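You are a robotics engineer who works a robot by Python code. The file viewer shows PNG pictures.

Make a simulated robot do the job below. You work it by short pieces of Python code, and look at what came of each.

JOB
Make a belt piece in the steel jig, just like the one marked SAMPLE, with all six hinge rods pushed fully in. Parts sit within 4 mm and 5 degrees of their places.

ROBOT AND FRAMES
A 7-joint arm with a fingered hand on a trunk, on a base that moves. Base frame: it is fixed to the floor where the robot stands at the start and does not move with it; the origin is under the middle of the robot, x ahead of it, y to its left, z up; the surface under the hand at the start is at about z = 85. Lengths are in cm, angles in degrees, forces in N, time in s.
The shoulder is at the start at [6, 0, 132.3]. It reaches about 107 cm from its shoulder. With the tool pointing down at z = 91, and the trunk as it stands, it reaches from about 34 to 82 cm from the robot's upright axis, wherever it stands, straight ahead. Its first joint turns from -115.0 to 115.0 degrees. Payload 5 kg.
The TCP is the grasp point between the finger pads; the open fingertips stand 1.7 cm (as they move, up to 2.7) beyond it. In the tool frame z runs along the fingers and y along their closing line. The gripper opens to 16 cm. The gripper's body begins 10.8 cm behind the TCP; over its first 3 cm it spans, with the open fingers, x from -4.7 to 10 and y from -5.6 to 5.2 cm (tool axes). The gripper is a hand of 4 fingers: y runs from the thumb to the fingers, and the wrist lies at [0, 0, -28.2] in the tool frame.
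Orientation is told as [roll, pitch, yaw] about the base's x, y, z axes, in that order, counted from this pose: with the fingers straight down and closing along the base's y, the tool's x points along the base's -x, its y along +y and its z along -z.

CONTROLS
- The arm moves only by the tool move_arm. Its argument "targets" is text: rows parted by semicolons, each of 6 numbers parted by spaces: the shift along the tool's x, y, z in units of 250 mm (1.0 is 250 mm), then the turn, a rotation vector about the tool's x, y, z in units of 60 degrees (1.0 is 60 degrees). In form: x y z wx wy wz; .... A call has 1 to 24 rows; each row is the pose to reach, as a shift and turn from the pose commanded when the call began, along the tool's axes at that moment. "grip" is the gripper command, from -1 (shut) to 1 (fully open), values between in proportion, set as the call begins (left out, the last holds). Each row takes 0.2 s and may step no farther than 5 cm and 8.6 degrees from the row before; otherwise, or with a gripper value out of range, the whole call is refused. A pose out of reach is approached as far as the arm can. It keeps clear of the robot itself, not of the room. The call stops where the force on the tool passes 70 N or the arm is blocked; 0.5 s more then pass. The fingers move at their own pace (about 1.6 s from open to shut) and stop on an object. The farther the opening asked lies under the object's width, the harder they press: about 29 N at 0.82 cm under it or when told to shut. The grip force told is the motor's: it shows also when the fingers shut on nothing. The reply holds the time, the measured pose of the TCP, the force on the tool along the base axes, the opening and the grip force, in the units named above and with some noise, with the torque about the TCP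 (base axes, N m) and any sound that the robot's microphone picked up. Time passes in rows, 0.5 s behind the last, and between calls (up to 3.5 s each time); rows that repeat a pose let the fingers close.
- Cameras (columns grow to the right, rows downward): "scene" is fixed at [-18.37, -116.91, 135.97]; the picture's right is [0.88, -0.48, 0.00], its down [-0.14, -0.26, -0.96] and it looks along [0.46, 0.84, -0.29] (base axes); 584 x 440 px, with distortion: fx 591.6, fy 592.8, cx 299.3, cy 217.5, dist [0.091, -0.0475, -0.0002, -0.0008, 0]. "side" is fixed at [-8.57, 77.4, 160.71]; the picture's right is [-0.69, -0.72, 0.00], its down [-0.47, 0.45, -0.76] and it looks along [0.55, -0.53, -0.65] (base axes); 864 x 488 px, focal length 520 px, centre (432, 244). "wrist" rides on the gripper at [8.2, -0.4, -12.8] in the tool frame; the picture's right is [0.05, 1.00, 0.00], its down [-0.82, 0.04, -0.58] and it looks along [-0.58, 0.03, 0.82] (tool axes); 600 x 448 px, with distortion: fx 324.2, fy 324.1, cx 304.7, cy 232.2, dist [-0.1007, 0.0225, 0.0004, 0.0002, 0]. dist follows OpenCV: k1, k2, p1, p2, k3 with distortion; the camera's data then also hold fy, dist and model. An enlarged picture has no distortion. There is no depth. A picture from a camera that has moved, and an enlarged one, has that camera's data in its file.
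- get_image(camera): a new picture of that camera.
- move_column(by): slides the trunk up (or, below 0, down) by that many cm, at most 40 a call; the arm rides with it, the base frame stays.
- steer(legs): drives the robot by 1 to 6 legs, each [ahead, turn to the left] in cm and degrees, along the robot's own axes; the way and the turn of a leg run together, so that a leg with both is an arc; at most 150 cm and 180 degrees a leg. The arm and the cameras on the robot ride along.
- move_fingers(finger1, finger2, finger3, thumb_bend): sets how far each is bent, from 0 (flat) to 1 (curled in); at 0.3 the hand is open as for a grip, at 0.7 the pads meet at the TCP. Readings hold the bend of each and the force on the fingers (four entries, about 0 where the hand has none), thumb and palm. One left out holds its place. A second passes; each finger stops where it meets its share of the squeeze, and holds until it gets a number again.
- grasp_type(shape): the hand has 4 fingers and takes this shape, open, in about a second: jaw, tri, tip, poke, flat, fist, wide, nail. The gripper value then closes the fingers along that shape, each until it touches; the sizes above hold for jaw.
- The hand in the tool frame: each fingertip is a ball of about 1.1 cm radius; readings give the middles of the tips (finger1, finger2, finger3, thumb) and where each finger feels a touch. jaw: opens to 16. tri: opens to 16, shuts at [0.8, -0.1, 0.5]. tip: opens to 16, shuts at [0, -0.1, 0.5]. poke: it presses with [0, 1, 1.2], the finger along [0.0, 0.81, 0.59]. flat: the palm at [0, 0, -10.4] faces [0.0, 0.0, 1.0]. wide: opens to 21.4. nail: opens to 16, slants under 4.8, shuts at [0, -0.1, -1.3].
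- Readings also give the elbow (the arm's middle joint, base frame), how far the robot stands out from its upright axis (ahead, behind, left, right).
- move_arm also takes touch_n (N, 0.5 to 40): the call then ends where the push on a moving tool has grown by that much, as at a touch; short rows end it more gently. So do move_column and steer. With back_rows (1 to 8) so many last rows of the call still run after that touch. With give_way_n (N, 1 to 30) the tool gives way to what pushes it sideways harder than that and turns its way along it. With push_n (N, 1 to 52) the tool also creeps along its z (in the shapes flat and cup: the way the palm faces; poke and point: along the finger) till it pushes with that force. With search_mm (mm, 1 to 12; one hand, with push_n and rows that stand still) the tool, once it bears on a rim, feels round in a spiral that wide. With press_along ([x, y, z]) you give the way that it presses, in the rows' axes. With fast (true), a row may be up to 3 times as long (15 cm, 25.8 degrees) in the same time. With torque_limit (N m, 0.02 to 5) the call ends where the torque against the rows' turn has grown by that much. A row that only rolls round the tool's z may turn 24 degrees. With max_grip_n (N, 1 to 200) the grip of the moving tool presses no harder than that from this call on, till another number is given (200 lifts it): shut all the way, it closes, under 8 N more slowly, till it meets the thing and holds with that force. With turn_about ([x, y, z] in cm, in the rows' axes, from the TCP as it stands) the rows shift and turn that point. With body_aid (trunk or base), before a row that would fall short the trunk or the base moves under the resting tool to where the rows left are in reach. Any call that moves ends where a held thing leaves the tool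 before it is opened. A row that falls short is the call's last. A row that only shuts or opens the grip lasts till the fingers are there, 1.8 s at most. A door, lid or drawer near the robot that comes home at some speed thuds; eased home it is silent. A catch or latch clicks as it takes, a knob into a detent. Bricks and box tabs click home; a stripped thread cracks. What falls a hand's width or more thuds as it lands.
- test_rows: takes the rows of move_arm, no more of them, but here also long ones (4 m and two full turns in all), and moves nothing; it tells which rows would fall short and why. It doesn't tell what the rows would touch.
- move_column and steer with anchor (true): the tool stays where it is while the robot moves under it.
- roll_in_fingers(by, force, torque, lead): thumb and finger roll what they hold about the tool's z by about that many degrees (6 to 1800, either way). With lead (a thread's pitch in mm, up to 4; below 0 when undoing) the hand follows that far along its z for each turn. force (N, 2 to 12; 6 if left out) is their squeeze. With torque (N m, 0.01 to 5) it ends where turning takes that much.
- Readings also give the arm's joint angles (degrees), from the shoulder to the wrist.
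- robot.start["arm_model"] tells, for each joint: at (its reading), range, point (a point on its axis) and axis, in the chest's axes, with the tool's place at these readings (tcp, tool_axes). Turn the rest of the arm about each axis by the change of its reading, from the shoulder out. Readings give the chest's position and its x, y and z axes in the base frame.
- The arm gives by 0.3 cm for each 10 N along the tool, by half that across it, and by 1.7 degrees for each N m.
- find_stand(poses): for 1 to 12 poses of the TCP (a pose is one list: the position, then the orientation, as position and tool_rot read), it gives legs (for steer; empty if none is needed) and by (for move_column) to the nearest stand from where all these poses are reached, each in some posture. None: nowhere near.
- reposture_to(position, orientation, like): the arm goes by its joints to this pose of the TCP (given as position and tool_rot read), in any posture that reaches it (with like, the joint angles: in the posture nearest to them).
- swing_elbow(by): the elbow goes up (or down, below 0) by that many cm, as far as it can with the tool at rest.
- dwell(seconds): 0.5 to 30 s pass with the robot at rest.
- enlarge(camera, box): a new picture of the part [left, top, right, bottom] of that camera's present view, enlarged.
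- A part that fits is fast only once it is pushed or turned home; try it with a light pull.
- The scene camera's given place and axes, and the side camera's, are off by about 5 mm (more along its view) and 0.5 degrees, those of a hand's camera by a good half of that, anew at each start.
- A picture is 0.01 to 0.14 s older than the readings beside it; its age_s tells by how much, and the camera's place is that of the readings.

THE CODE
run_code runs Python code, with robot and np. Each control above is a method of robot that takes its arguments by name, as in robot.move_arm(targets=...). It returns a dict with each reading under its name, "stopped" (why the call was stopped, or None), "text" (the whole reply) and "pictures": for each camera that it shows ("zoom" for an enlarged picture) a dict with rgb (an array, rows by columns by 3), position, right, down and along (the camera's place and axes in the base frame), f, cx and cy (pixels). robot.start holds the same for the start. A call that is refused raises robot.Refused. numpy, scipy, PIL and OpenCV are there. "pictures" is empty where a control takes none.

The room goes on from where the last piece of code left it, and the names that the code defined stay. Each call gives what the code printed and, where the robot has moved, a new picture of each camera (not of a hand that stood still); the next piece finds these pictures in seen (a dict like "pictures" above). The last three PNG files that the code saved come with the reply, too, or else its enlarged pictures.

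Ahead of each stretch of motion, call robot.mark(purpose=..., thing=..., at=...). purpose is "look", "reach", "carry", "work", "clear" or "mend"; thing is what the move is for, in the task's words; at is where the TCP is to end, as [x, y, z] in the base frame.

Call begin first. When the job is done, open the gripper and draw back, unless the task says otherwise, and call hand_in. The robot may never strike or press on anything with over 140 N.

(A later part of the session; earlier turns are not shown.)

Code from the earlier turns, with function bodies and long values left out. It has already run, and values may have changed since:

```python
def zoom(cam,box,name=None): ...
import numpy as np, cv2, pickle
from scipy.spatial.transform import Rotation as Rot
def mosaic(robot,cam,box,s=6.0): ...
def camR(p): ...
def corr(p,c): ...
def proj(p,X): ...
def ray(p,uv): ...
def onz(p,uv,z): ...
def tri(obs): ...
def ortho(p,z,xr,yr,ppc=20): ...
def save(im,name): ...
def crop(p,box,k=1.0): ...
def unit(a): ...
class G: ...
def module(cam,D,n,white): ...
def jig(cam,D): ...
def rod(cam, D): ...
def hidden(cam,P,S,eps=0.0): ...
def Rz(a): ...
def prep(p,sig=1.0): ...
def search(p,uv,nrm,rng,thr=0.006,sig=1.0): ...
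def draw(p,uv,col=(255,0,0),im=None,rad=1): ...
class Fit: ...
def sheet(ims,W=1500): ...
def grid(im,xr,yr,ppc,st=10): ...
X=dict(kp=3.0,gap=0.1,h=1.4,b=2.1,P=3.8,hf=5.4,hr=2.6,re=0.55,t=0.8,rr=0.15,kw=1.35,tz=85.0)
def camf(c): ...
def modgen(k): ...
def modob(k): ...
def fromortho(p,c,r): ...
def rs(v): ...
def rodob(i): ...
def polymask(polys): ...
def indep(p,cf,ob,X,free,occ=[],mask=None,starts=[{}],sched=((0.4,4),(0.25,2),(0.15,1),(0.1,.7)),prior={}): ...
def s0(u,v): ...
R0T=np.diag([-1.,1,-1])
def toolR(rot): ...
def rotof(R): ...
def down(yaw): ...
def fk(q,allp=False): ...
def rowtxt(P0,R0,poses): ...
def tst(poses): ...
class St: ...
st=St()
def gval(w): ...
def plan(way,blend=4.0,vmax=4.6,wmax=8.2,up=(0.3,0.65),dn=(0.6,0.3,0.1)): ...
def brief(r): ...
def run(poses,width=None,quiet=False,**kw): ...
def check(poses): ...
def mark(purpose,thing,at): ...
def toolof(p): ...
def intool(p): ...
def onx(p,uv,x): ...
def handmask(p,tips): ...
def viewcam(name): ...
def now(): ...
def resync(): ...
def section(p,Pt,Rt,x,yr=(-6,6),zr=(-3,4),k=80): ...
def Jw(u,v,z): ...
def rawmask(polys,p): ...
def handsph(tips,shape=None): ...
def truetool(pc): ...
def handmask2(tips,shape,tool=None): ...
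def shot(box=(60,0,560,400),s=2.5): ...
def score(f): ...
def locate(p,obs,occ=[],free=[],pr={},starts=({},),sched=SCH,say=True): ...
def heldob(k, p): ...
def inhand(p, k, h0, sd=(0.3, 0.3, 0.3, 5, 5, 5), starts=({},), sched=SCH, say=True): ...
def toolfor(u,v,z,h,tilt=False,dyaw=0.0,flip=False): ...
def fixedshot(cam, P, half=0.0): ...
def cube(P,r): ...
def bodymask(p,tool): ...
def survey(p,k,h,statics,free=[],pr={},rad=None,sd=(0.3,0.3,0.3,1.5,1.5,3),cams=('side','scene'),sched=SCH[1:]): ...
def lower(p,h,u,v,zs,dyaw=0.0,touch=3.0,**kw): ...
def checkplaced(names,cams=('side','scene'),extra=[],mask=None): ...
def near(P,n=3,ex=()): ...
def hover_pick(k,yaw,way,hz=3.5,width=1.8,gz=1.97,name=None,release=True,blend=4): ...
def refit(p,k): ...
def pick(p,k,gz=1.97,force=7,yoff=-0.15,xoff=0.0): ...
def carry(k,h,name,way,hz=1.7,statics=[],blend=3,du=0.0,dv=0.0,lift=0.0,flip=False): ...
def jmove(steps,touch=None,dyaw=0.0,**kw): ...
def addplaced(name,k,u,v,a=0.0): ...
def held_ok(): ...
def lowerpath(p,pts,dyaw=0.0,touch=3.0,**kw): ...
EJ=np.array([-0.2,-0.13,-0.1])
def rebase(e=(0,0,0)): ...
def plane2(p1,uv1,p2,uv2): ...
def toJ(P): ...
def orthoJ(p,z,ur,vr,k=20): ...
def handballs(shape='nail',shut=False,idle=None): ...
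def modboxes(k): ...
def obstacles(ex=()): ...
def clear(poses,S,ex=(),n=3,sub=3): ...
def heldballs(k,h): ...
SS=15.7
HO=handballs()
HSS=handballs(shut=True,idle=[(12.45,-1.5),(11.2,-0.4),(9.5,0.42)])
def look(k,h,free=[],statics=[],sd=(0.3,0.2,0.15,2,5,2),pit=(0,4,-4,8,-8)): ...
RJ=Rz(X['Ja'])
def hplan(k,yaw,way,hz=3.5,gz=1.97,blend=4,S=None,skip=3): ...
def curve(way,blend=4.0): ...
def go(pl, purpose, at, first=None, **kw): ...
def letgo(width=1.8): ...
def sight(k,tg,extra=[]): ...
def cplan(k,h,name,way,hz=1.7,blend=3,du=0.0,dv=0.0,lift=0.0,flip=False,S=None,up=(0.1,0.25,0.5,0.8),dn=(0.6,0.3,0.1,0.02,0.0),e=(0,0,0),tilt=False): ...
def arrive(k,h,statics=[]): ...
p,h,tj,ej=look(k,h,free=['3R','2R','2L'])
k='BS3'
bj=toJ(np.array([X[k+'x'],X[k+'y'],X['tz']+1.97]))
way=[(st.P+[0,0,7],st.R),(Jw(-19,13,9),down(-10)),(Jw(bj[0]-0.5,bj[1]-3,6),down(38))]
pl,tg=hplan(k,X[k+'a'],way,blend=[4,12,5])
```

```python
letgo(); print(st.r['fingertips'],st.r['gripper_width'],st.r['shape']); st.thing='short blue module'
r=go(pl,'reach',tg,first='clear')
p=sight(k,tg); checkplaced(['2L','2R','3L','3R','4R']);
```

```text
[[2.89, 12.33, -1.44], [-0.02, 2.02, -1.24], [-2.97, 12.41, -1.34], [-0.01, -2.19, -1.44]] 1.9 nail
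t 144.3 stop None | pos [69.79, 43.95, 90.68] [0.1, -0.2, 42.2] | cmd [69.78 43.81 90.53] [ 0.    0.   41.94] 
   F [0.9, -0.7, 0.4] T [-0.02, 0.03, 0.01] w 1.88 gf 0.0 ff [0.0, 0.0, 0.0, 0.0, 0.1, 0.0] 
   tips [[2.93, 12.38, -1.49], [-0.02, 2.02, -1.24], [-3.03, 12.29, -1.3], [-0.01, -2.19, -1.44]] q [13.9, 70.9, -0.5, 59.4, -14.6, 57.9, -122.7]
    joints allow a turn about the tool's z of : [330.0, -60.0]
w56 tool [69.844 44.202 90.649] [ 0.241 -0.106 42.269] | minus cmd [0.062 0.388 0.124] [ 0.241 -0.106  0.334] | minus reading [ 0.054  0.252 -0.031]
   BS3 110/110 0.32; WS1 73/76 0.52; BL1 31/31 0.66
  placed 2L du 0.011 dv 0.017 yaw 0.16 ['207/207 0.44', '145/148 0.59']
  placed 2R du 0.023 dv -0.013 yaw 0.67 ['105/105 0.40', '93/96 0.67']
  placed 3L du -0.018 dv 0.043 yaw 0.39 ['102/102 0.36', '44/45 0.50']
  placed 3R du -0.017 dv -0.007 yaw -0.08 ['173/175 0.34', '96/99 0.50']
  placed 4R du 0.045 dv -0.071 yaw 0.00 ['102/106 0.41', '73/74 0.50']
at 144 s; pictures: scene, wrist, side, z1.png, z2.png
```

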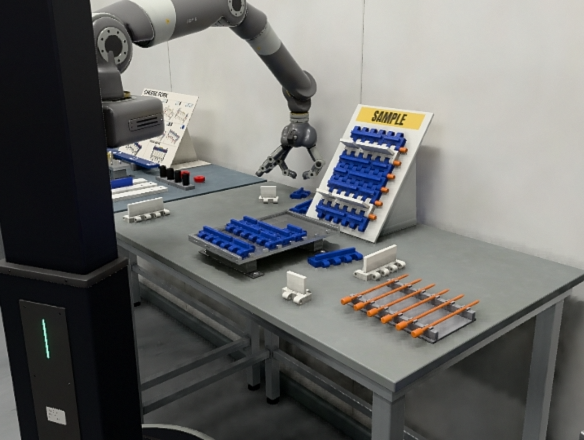

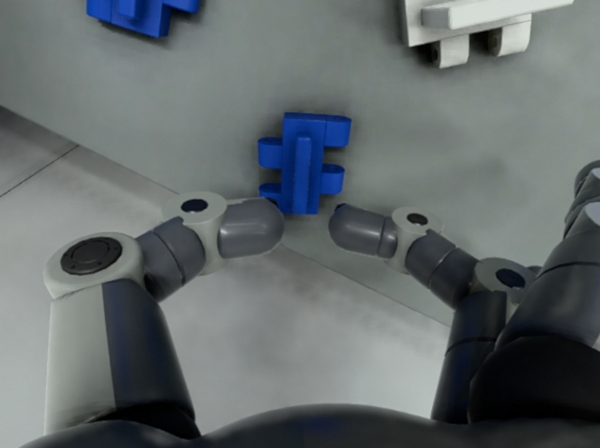

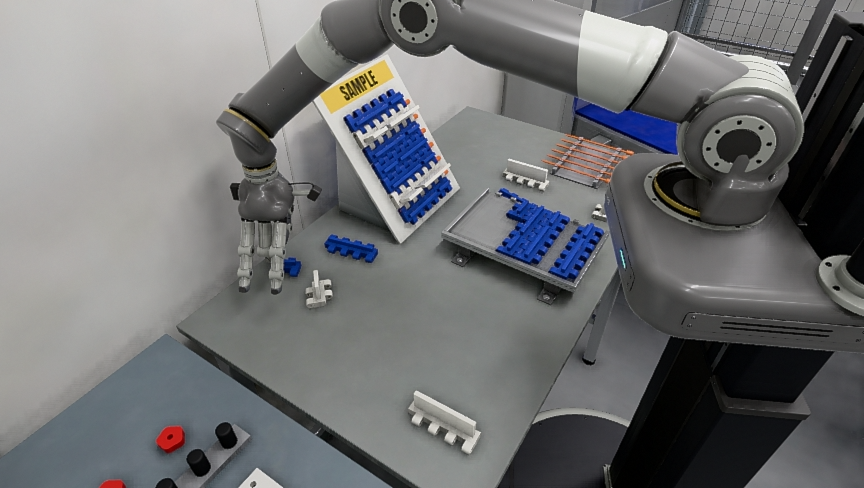

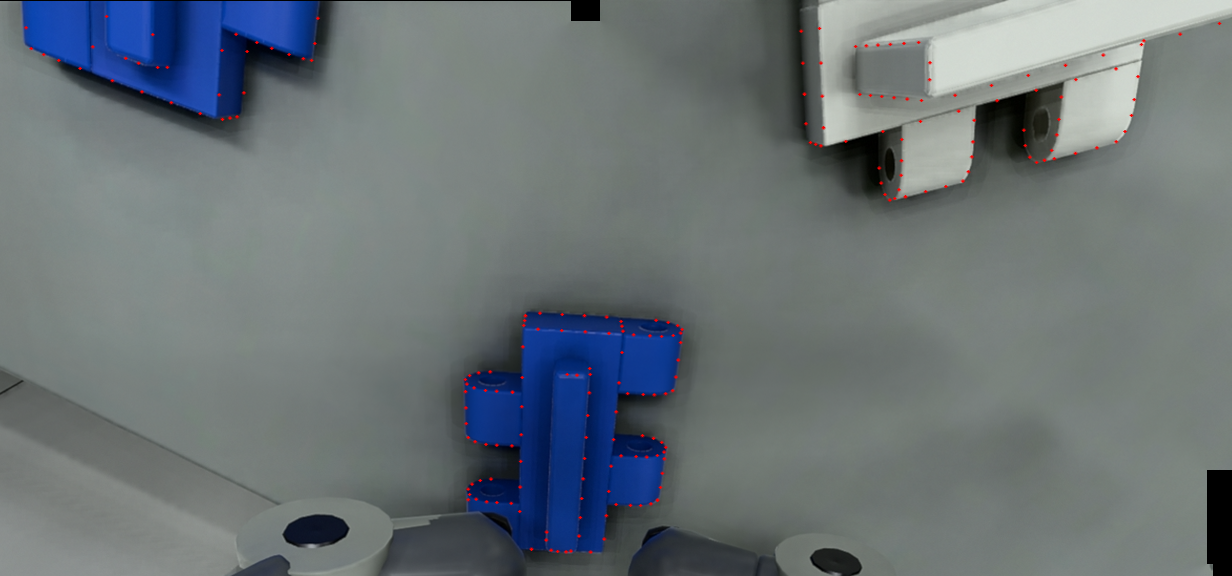

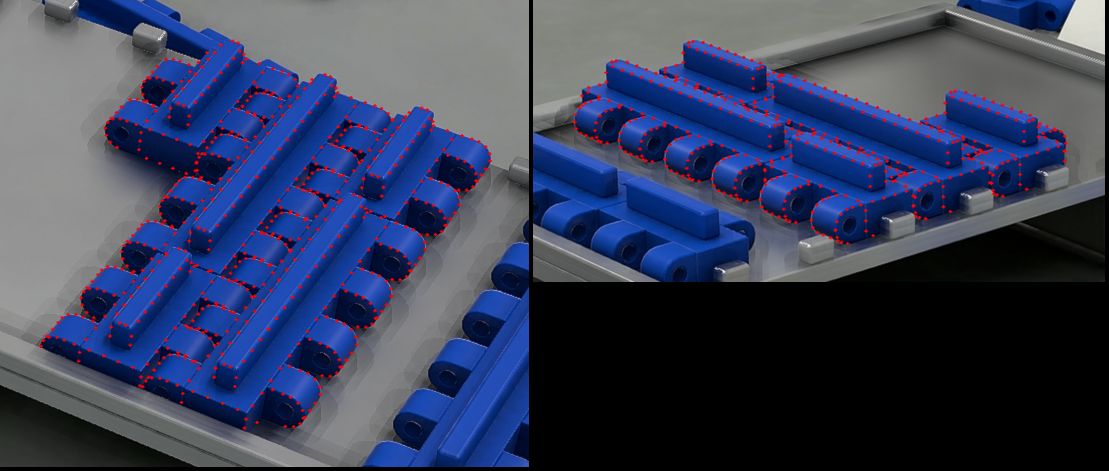

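```python
h=pick(p,k); print(held_ok())
Pg,Rg=toolfor(6.03,11.4,0.06,h)
for S in (HO,HSS): clear([(Pg,Rg),(Pg,Rg)],S,(k,),n=4)
clear([(Pg,Rg),(Pg+[0,0,6],Rg)],HSS,(k,),n=3,sub=12)
for dvv,dz in ((-1.5,1.5),(-2,1.5),(-1,1.2),(-2.5,2.0)):
    print(dvv,dz); clear([(Pg+[0,0,0.5],Rg),(Pg+RJ@[0,dvv,dz],Rg),(Pg+RJ@[0,dvv*2,dz*3.5],Rg)],HO,(k,),n=3,sub=8)
```

```text
w56 tool [69.853 44.196 90.648] [ 0.257 -0.096 42.247] | minus cmd [0.071 0.382 0.122] [ 0.257 -0.096  0.311] | minus reading [ 0.063  0.246 -0.032]
   BS3 110/110 0.32; WS1 75/76 0.58; BL1 31/31 0.57
t 147.4 stop None | pos [69.56, 43.63, 86.95] [0.1, -0.3, 41.6] | cmd [69.69 43.91 87.03] [ 0.    0.   41.84] 
   F [-0.1, 0.0, -0.3] T [-0.04, -0.02, 0.01] w 0.05 gf 6.7 ff [0.0, 6.5, 0.0, 0.1, 6.3, 0.0] 
   tips [[3.03, 11.25, -0.51], [-0.01, 0.93, -1.21], [-2.98, 11.06, -0.24], [-0.05, -1.52, -1.39]] q [13.3, 74.6, -1.9, 57.9, -11.9, 55.2, -122.4]
    mean force : [-0.1, 0.09, 0.32]
    touch : [None, [-0.01, 0.17, -0.31], None, [0.07, -0.62, -0.2]]
    joints allow a turn about the tool's z of : [330.0, -60.0]
w57 in hand [ 0.079 -0.201 -1.921  0.128  0.138  0.148] sd [0.031 0.023 0.048 0.626 0.582 0.391] 63 / 63 0.62 px
True
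   clearance: sample rib -0.20 (row 0.0, at [ 3.  12.1 -1.9]); rail 1.34 (row 0.0, at [ 0.   1.9 -1.2]); 4R 1.54 (row 0.0, at [ 0.  -4.6 -2.1]); sample 1.97 (row 0.0, at [ 3.  12.4 -1.5])
   clearance: sample rib -0.20 (row 0.0, at [ 3.  12.1 -1.9]); rail 1.59 (row 0.0, at [ 0.   1.6 -1.4]); 4R 1.89 (row 0.0, at [ 0.  -3.7 -2.1]); sample 1.97 (row 0.0, at [ 3.  12.4 -1.5])
   clearance: sample rib -0.89 (row 0.2, at [ 3.  12.4 -1.5]); rail 1.59 (row 0.0, at [ 0.   1.6 -1.4]); 4R 1.89 (row 0.0, at [ 0.  -3.7 -2.1])
-1.5 1.5
   clearance: sample rib -0.55 (row 0.0, at [ 3.  12.1 -1.9]); rail 1.83 (row 0.0, at [ 0.   1.9 -1.2]); 4R 2.03 (row 0.0, at [ 0.  -4.6 -2.1])
-2 1.5
   clearance: sample rib -0.55 (row 0.0, at [ 3.  12.1 -1.9]); rail 1.83 (row 0.0, at [ 0.   1.9 -1.2]); 4R 1.87 (row 0.8, at [ 0.  -4.6 -2.1])
-1 1.2
   clearance: sample rib -0.55 (row 0.0, at [ 3.  12.1 -1.9]); rail 1.83 (row 0.0, at [ 0.   1.9 -1.2]); 4R 2.03 (row 0.0, at [ 0.  -4.6 -2.1])
-2.5 2.0
   clearance: sample rib -0.55 (row 0.0, at [ 3.  12.1 -1.9]); rail 1.83 (row 0.0, at [ 0.   1.9 -1.2]); 4R 1.98 (row 0.5, at [ 0.  -4.6 -2.1])
at 147 s; pictures: scene, wrist, side, z1.png
```

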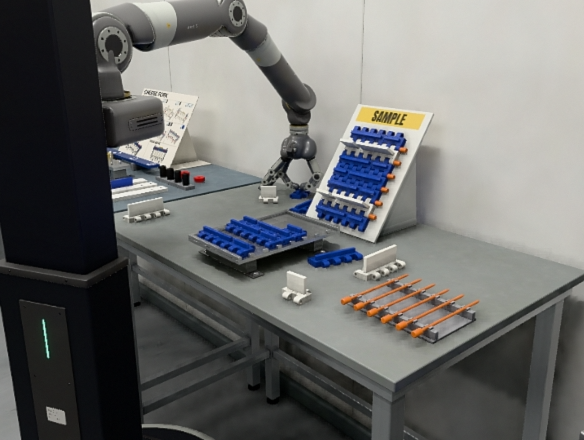

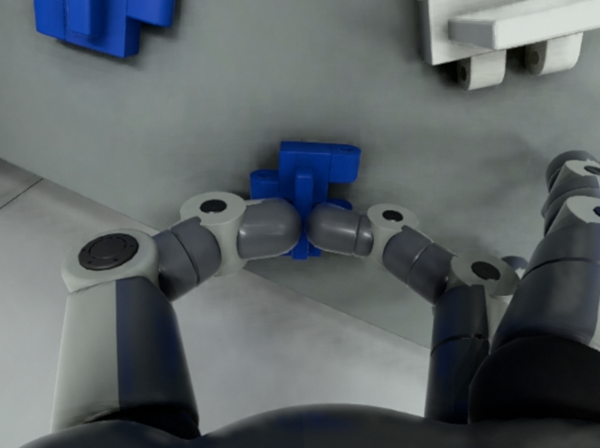

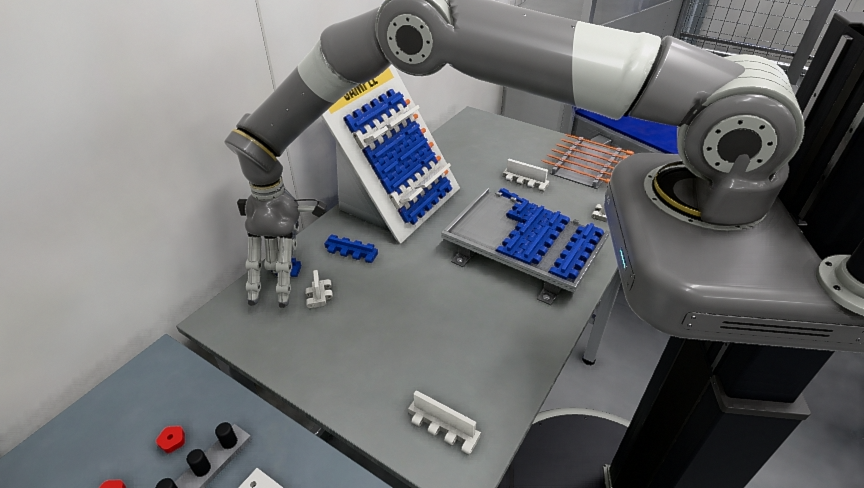

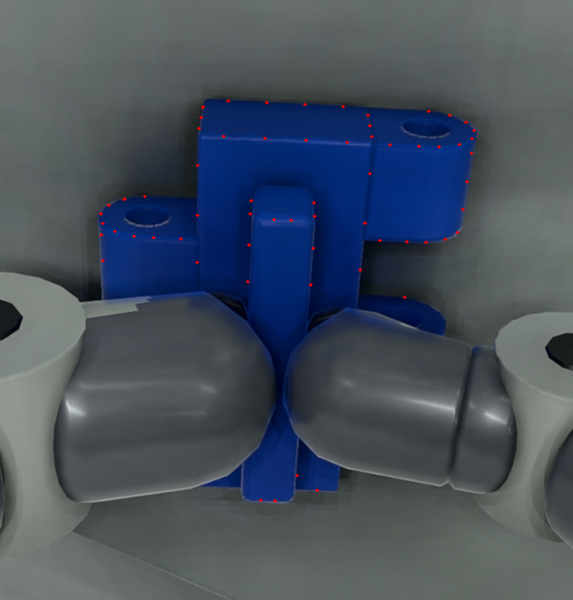

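```python
for L in st.log[-14:]:
    r_=L['r']; print(r_['time_s'],r_['gripper_width'],r_['bend'],r_['fingertips'])
print(SS)
Rb=Rot.from_euler('x',54.8,degrees=True).as_matrix(); b0=np.array([0,23.8,-4.5])
C=np.array([b0+Rb@[u,SS-7.6+s,z] for u in (-8.4,8.4) for s in (-0.4,0.4) for z in (4.95,1.33)]); print(C)
W=np.array([Jw(*c) for c in C])
ims=[]
for cam in ('side','scene'):
    q=fixedshot(cam,np.r_[W+[0,0,3],W-[0,0,3],W+[3,3,0],W-[3,3,0]]); pc=q['cf'](q,X); ims.append(cv2.resize(draw(q,proj(pc,W),rad=2),None,fx=1.6,fy=1.6))
save(sheet(ims,1800),'z1.png')
```

```text
118.8 1.73 [0.05, 0.71, 0.01, 0.56] [[3.0, 11.92, -1.0], [0.01, 1.85, -1.13], [-2.97, 12.41, -1.32], [0.01, -2.22, -1.4]]
123.9 1.73 [0.05, 0.71, 0.01, 0.56] [[3.0, 11.92, -1.0], [0.01, 1.85, -1.13], [-2.97, 12.41, -1.32], [0.01, -2.22, -1.4]]
125.2 1.73 [0.05, 0.71, 0.01, 0.56] [[3.0, 11.92, -1.0], [0.01, 1.85, -1.13], [-2.97, 12.41, -1.32], [0.01, -2.22, -1.4]]
126.7 0.06 [0.09, 0.75, 0.11, 0.85] [[3.01, 11.58, -0.73], [0.05, 0.99, -1.23], [-3.02, 11.45, -0.72], [-0.02, -1.47, -1.41]]
128.5 0.0 [0.27, 0.75, 0.27, 0.85] [[3.01, 9.5, 0.36], [0.05, 0.89, -1.11], [-3.01, 9.39, 0.34], [-0.01, -1.38, -1.32]]
133.8 0.0 [0.27, 0.75, 0.27, 0.85] [[3.01, 9.5, 0.36], [0.05, 0.89, -1.11], [-3.01, 9.39, 0.34], [-0.01, -1.38, -1.32]]
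135.4 11.14 [0.16, 0.75, 0.17, 0.85] [[2.97, 10.82, -0.37], [0.05, 0.89, -1.11], [-3.05, 10.7, -0.3], [-0.01, -1.38, -1.32]]
136.9 11.21 [0.16, 0.75, 0.17, 0.85] [[2.97, 10.82, -0.37], [0.05, 0.89, -1.11], [-3.05, 10.7, -0.3], [-0.01, -1.45, -1.19]]
137.5 11.17 [0.16, 0.75, 0.17, 0.85] [[2.97, 10.82, -0.37], [0.05, 0.89, -1.11], [-3.05, 10.7, -0.3], [-0.01, -1.45, -1.19]]
138.3 11.17 [0.16, 0.75, 0.17, 0.85] [[2.97, 10.82, -0.37], [0.05, 0.89, -1.11], [-3.05, 10.7, -0.3], [-0.05, -1.35, -1.33]]
139.8 1.9 [0.02, 0.71, 0.01, 0.56] [[2.89, 12.33, -1.44], [-0.02, 2.02, -1.24], [-2.97, 12.41, -1.34], [-0.01, -2.19, -1.44]]
144.3 1.88 [0.02, 0.71, 0.02, 0.56] [[2.93, 12.38, -1.49], [-0.02, 2.02, -1.24], [-3.03, 12.29, -1.3], [-0.01, -2.19, -1.44]]
145.7 1.88 [0.02, 0.71, 0.02, 0.56] [[2.93, 12.38, -1.49], [-0.02, 2.02, -1.24], [-3.03, 12.29, -1.3], [-0.01, -2.19, -1.44]]
147.4 0.05 [0.12, 0.75, 0.12, 0.86] [[3.03, 11.25, -0.51], [-0.01, 0.93, -1.21], [-2.98, 11.06, -0.24], [-0.05, -1.52, -1.39]]
15.7
[[-8.4   24.194  4.645]
 [-8.4   27.152  2.559]
 [-8.4   24.655  5.299]
 [-8.4   27.613  3.212]
 [ 8.4   24.194  4.645]
 [ 8.4   27.152  2.559]
 [ 8.4   24.655  5.299]
 [ 8.4   27.613  3.212]]
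at 147 s; pictures: z1.png
```

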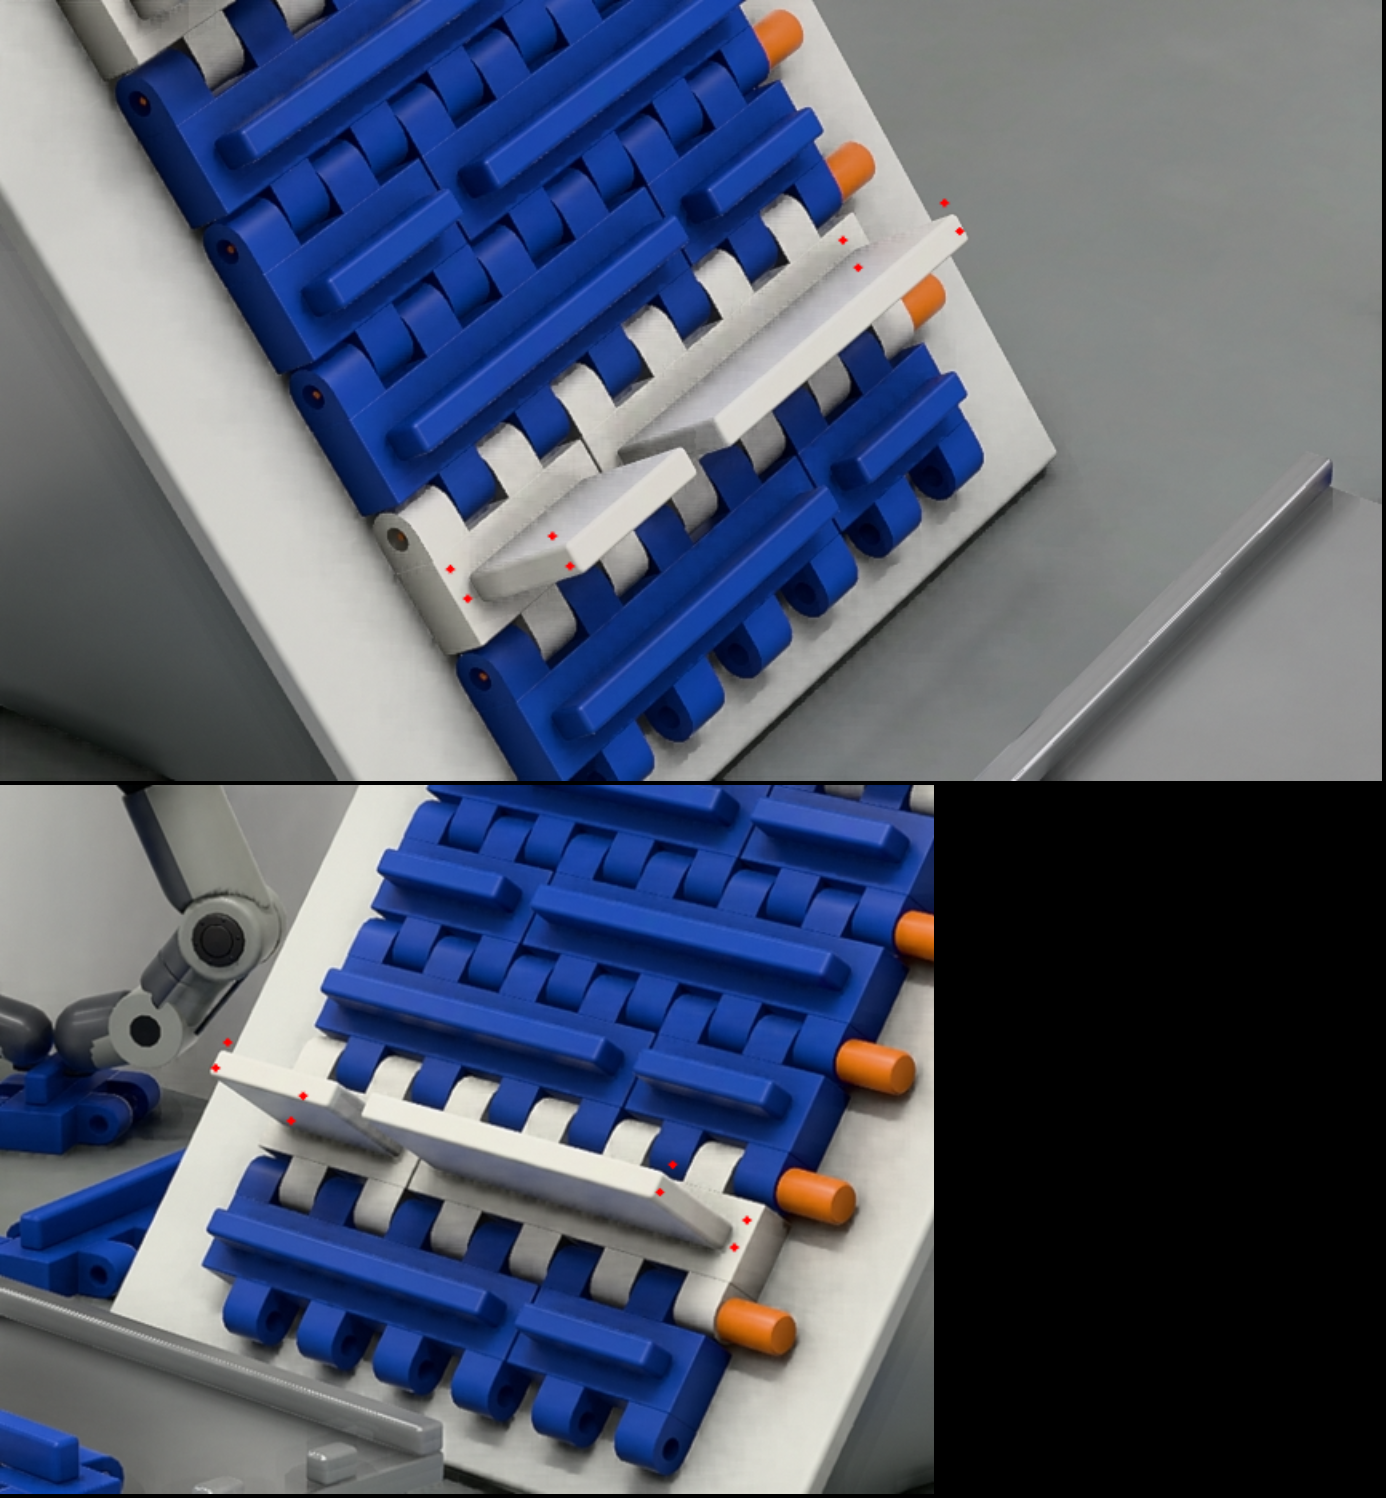

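```python
SS=15.25
r=robot.move_fingers(finger1=0,finger3=0); st.r=r; print(r['time_s'],r['bend'],r['fingertips'],r['finger forces'],held_ok())
```

```text
148.4 [0.07, 0.75, 0.13, 0.86] [[2.98, 11.72, -0.79], [-0.01, 0.93, -1.21], [-2.99, 10.99, -0.18], [-0.05, -1.52, -1.39]] [0.1, 6.4, 0.0, 0.1, 6.3, 0.0] True
at 148 s; pictures: scene, wrist, side
```

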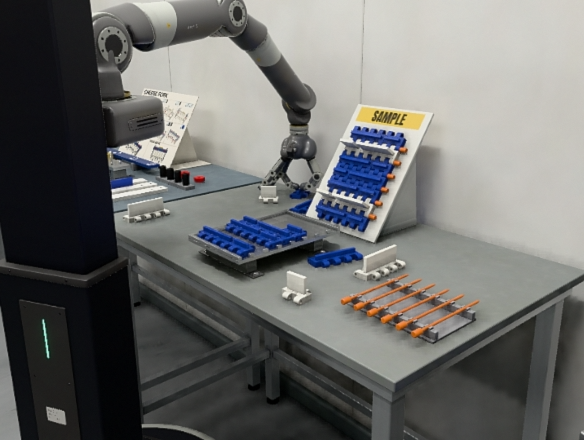

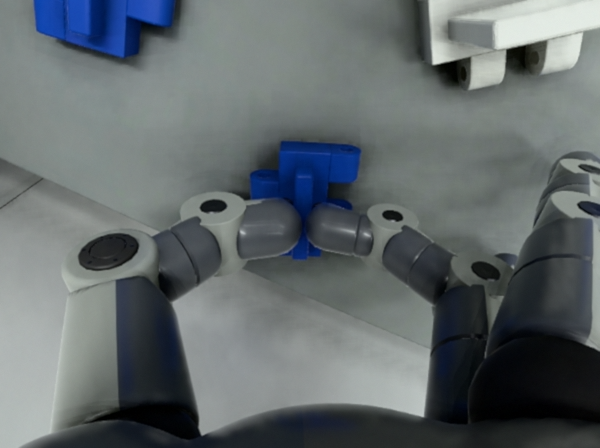

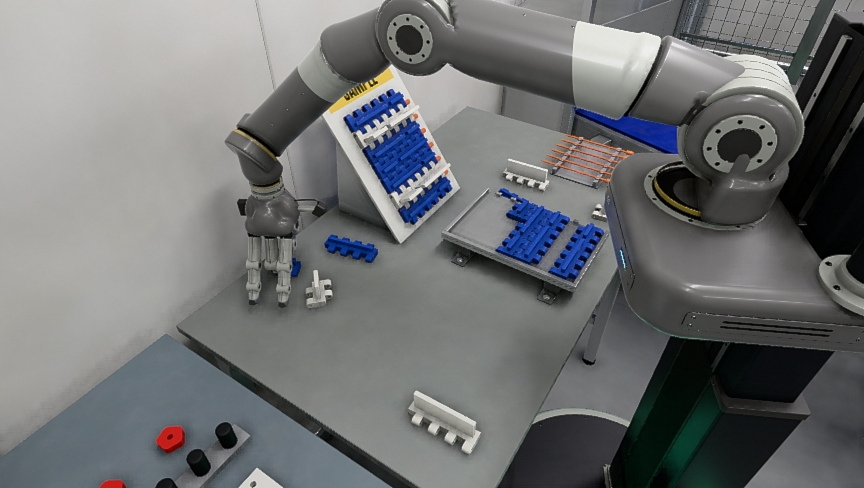

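```python
def toolfor2(u,v,z,h,roll=0.0,pitch=0.0,dyaw=0.0,flip=False,tilt=False):
    # the tool pose that puts the held module's bottom middle at (u,v,z), rolled about U and pitched about V
    Rh=Rot.from_euler('xyz',h[3:] if tilt else [0,0,h[5]],degrees=True).as_matrix()
    Rl=Rz(X['Ja']+dyaw)@Rot.from_euler('xy',[roll,pitch],degrees=True).as_matrix()@Rz(180 if flip else 0)@Rh.T
    return Jw(u,v,z)-Rl@np.array(h[:3]),Rl@R0T
HSA=handballs(shut=True,idle=[(12.45,-1.5),(11.7,-0.8),(11,-0.25),(10.3,0.1),(9.5,0.45)])
HOA=handballs(idle=[(12.45,-1.5),(11.7,-0.8),(11,-0.25),(10.3,0.1),(9.5,0.45)])
Pg,Rg=toolfor2(6.04,11.4-0.02,0.435,h,roll=11)
clear([(Pg,Rg),(Pg+[0,0,6],Rg)],HOA,(k,),n=4,sub=12)
def cplan2(k,h,way,end,blend=3,S=None,up=(0.1,0.25,0.5,0.8),dn=(0.6,0.3,0.1,0.02,0.0),skip=3):
    pl=plan(way+[end],blend=blend,up=up,dn=dn)
    c=clear(pl[skip:],HSA if S is None else S,(k,),sub=2); c2=clear(pl[4:-5],heldballs(k,h),(k,),sub=2)
    t=robot.test_rows(targets=rowtxt(st.P,st.R,pl if len(pl)<=24 else pl[1::2][:23]+[pl[-1]]))['text'].split('\n')[0]; print(len(pl),'rows',t)
    return pl,(min(c,c2)>0.3 and t.startswith('every'))
rebase(EJ); P0=st.P.copy()
Ph,Rh_=toolfor2(5.9,11.25,1.45,h,roll=11)
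way=[(P0+[0,0,6],st.R),(Jw(bj[0]+1,bj[1]-8,6),down(30)),(Jw(-16,11,9),down(-25)),(Ph+RJ@[-1.5,-1.5,4.5],Rh_)]
pl,ok=cplan2(k,h,way,(Ph,Rh_),blend=[3,6,10,3]); print(ok)
```

```text
clearance: sample rib 0.66 (row 0.0, at [ 3.  11.7 -0.8]); 4R 0.90 (row 0.0, at [ 0.  -4.6 -2.1]); plate 1.96 (row 0.0, at [ 0.  -2.2 -1.4]); rail 2.24 (row 0.0, at [ 0.   1.9 -1.2])
   clearance: sample rib 1.36 (row 19.0, at [ 3.  11.7 -0.8]); 4R 2.17 (row 19.0, at [ 0.  -3.7 -2.1]); plate 3.14 (row 19.0, at [ 0.  -1.4 -1.4])
   clearance: WS1 3.34 (row 0.0, at [2.3 1.7 1.3]); 4R 3.85 (row 14.0, at [ 1.1 -2.1  1.3]); lug 4.73 (row 14.0, at [-2.4 -2.1  1.3])
24 rows every row is in reach
True
at 148 s; pictures: scene, wrist, side
```

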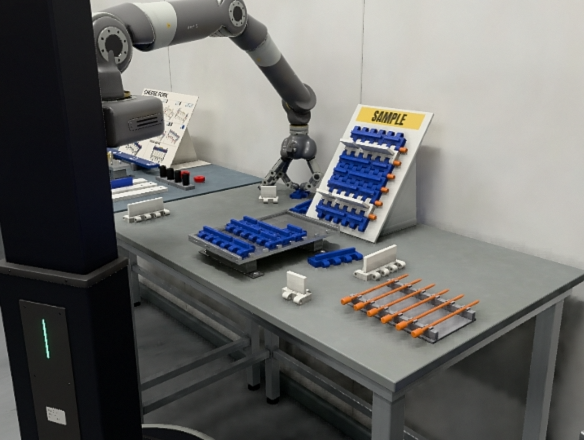

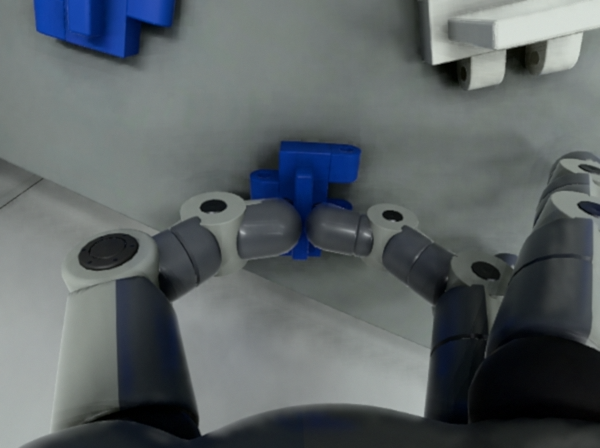

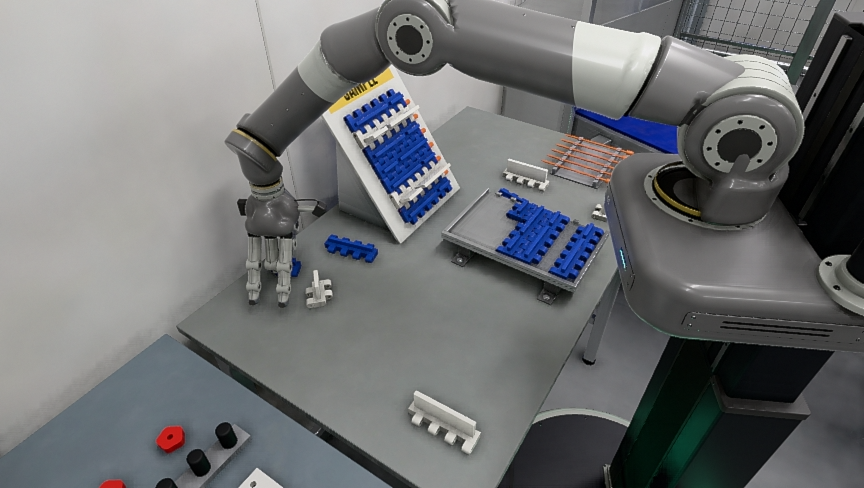

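```python
r=go(pl,'carry',Pg); print(held_ok(),r['bend']); p,h,tj,ej=arrive(k,h)
```

```text
t 153.4 stop None | pos [50.68, 0.35, 93.73] [11.1, -0.3, -77.4] | cmd [50.4   0.35 93.37] [ 11.     0.03 -77.4 ] 
   F [-0.9, 0.1, 0.3] T [0.0, -0.01, -0.06] w 11.96 gf 5.7 ff [0.0, 5.9, 0.0, 0.1, 5.8, 0.1] 
   tips [[3.0, 11.6, -0.79], [-0.01, 0.93, -1.21], [-2.98, 10.81, -0.16], [-0.05, -1.52, -1.39]] q [62.1, 41.6, 2.7, 125.1, 45.4, 6.4, -81.4]
    touch : [None, [0.03, 0.19, -0.24], None, [0.01, -0.65, -0.19]]
    joints allow a turn about the tool's z of : [290.0, -200.0]
True [0.08, 0.75, 0.14, 0.86]
w58 tool [50.453  0.301 93.669] [ 11.282  -0.297 -77.305] minus cmd [ 0.049 -0.047  0.298] minus reading [-0.227 -0.049 -0.061]
   in hand [ 0.107 -0.178 -1.918  0.689 -0.247 -0.16 ] 
   in jig [ 5.995 11.318  1.757] [11.972 -0.508 -0.256]
   w58 held 62/62 0.56; w58 J 23/23 0.35; w58 2R 40/40 0.83; w58 2L 3/3 0.35; w58 3R 121/121 0.85; w58 4R 69/70 0.72; side held 68/72 0.44; scene held 77/77 0.52
at 153 s; pictures: scene, wrist, side, z1.png
```

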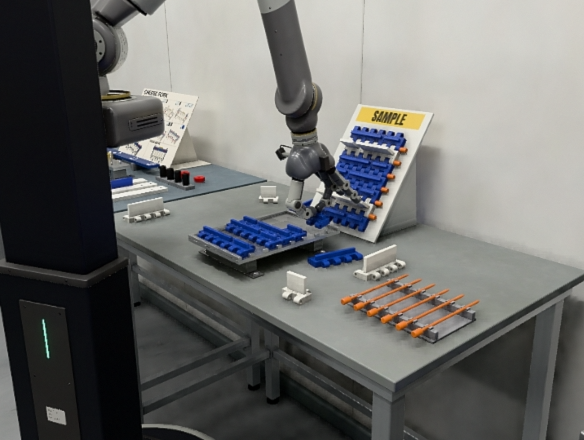

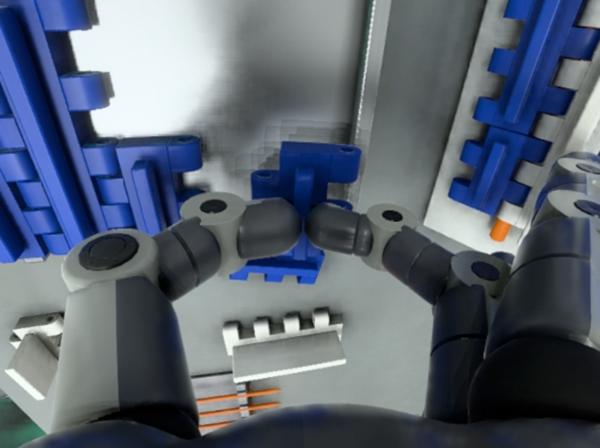

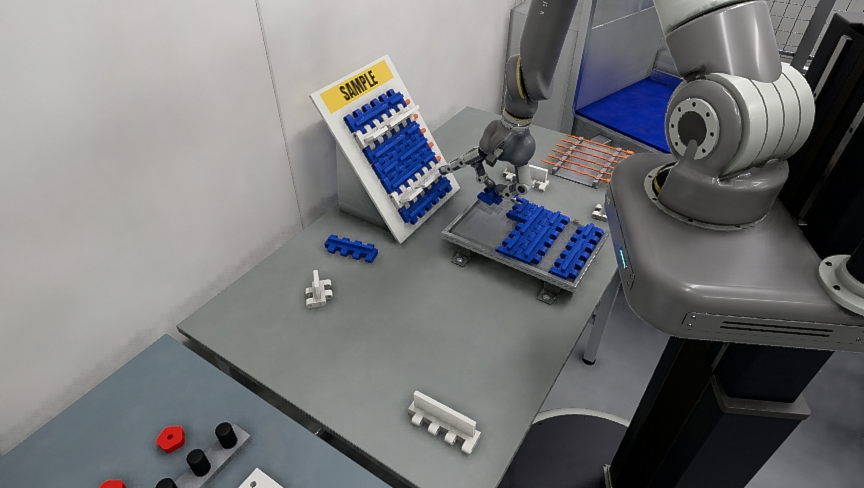

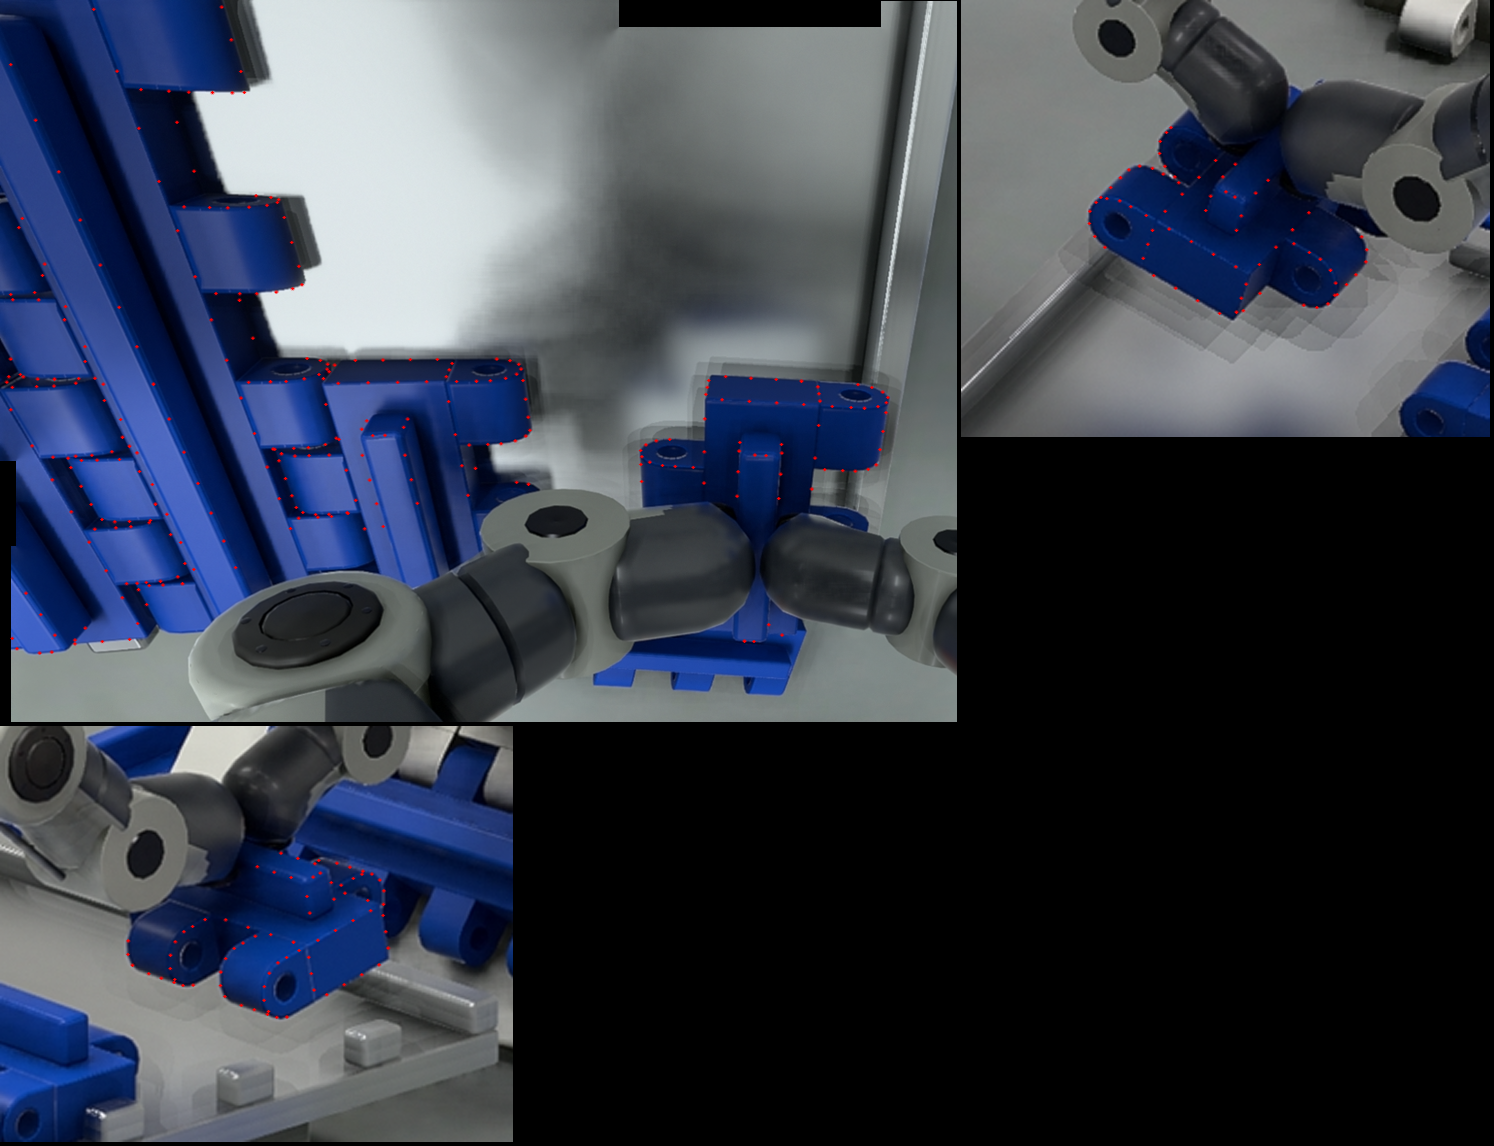

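```python
r=lowerpath(p,[(5.99,11.34,1.4),(5.99,11.36,0.95),(6.03,11.38,0.62),(6.04,11.38,0.46)],touch=3)
p,h,tj,ej=look(k,h,free=['4R'])
clear([p['tool'],(p['tool'][0]+[0,0,5],p['tool'][1])],HOA,(k,),n=4,sub=12);
```

```text
t 154.5 stop None | pos [50.8, 0.46, 92.63] [11.1, -0.4, -76.9] | cmd [50.52  0.27 92.37] [ 11.28  -0.3  -77.05] 
   F [0.6, 0.9, 0.7] T [0.01, 0.01, 0.0] w 11.96 gf 5.3 ff [0.0, 5.6, 0.0, 0.0, 5.8, 0.0] 
   tips [[3.0, 11.6, -0.79], [-0.01, 0.93, -1.21], [-2.98, 10.81, -0.16], [-0.05, -1.52, -1.39]] q [63.7, 43.5, 4.4, 124.4, 45.4, 4.6, -81.7]
    touch : [None, [0.12, 0.19, -0.26], None, [0.04, -0.52, -0.19]]
    joints allow a turn about the tool's z of : [290.0, -200.0]
w59 tool [50.564  0.352 92.455] [ 11.24   -0.225 -76.892] minus cmd [0.042 0.082 0.083] minus reading [-0.236 -0.108 -0.175]
   in hand [ 0.097 -0.18  -1.882  0.817 -0.269 -0.076] 
   in jig [ 5.956 11.428  0.578] [12.057 -0.474  0.236]
   w59 held 62/62 0.74; w59 J 23/23 1.00; w59 2R 24/24 1.81; w59 3R 105/105 0.83; w59 4R 63/64 1.01; side held 67/69 0.40; side 4R 94/97 0.41; scene held 76/77 0.75; scene 4R 73/74 0.51
    4R du 0.045 dv -0.062 yaw -0.06
   clearance: sample rib 0.75 (row 0.0, at [ 3.  11.7 -0.8]); 4R 0.98 (row 0.0, at [ 0.  -4.6 -2.1]); plate 2.05 (row 0.0, at [ 0.  -2.2 -1.4]); rail 2.33 (row 0.0, at [ 0.   1.9 -1.2])
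at 154 s; pictures: scene, wrist, side, z1.png
```

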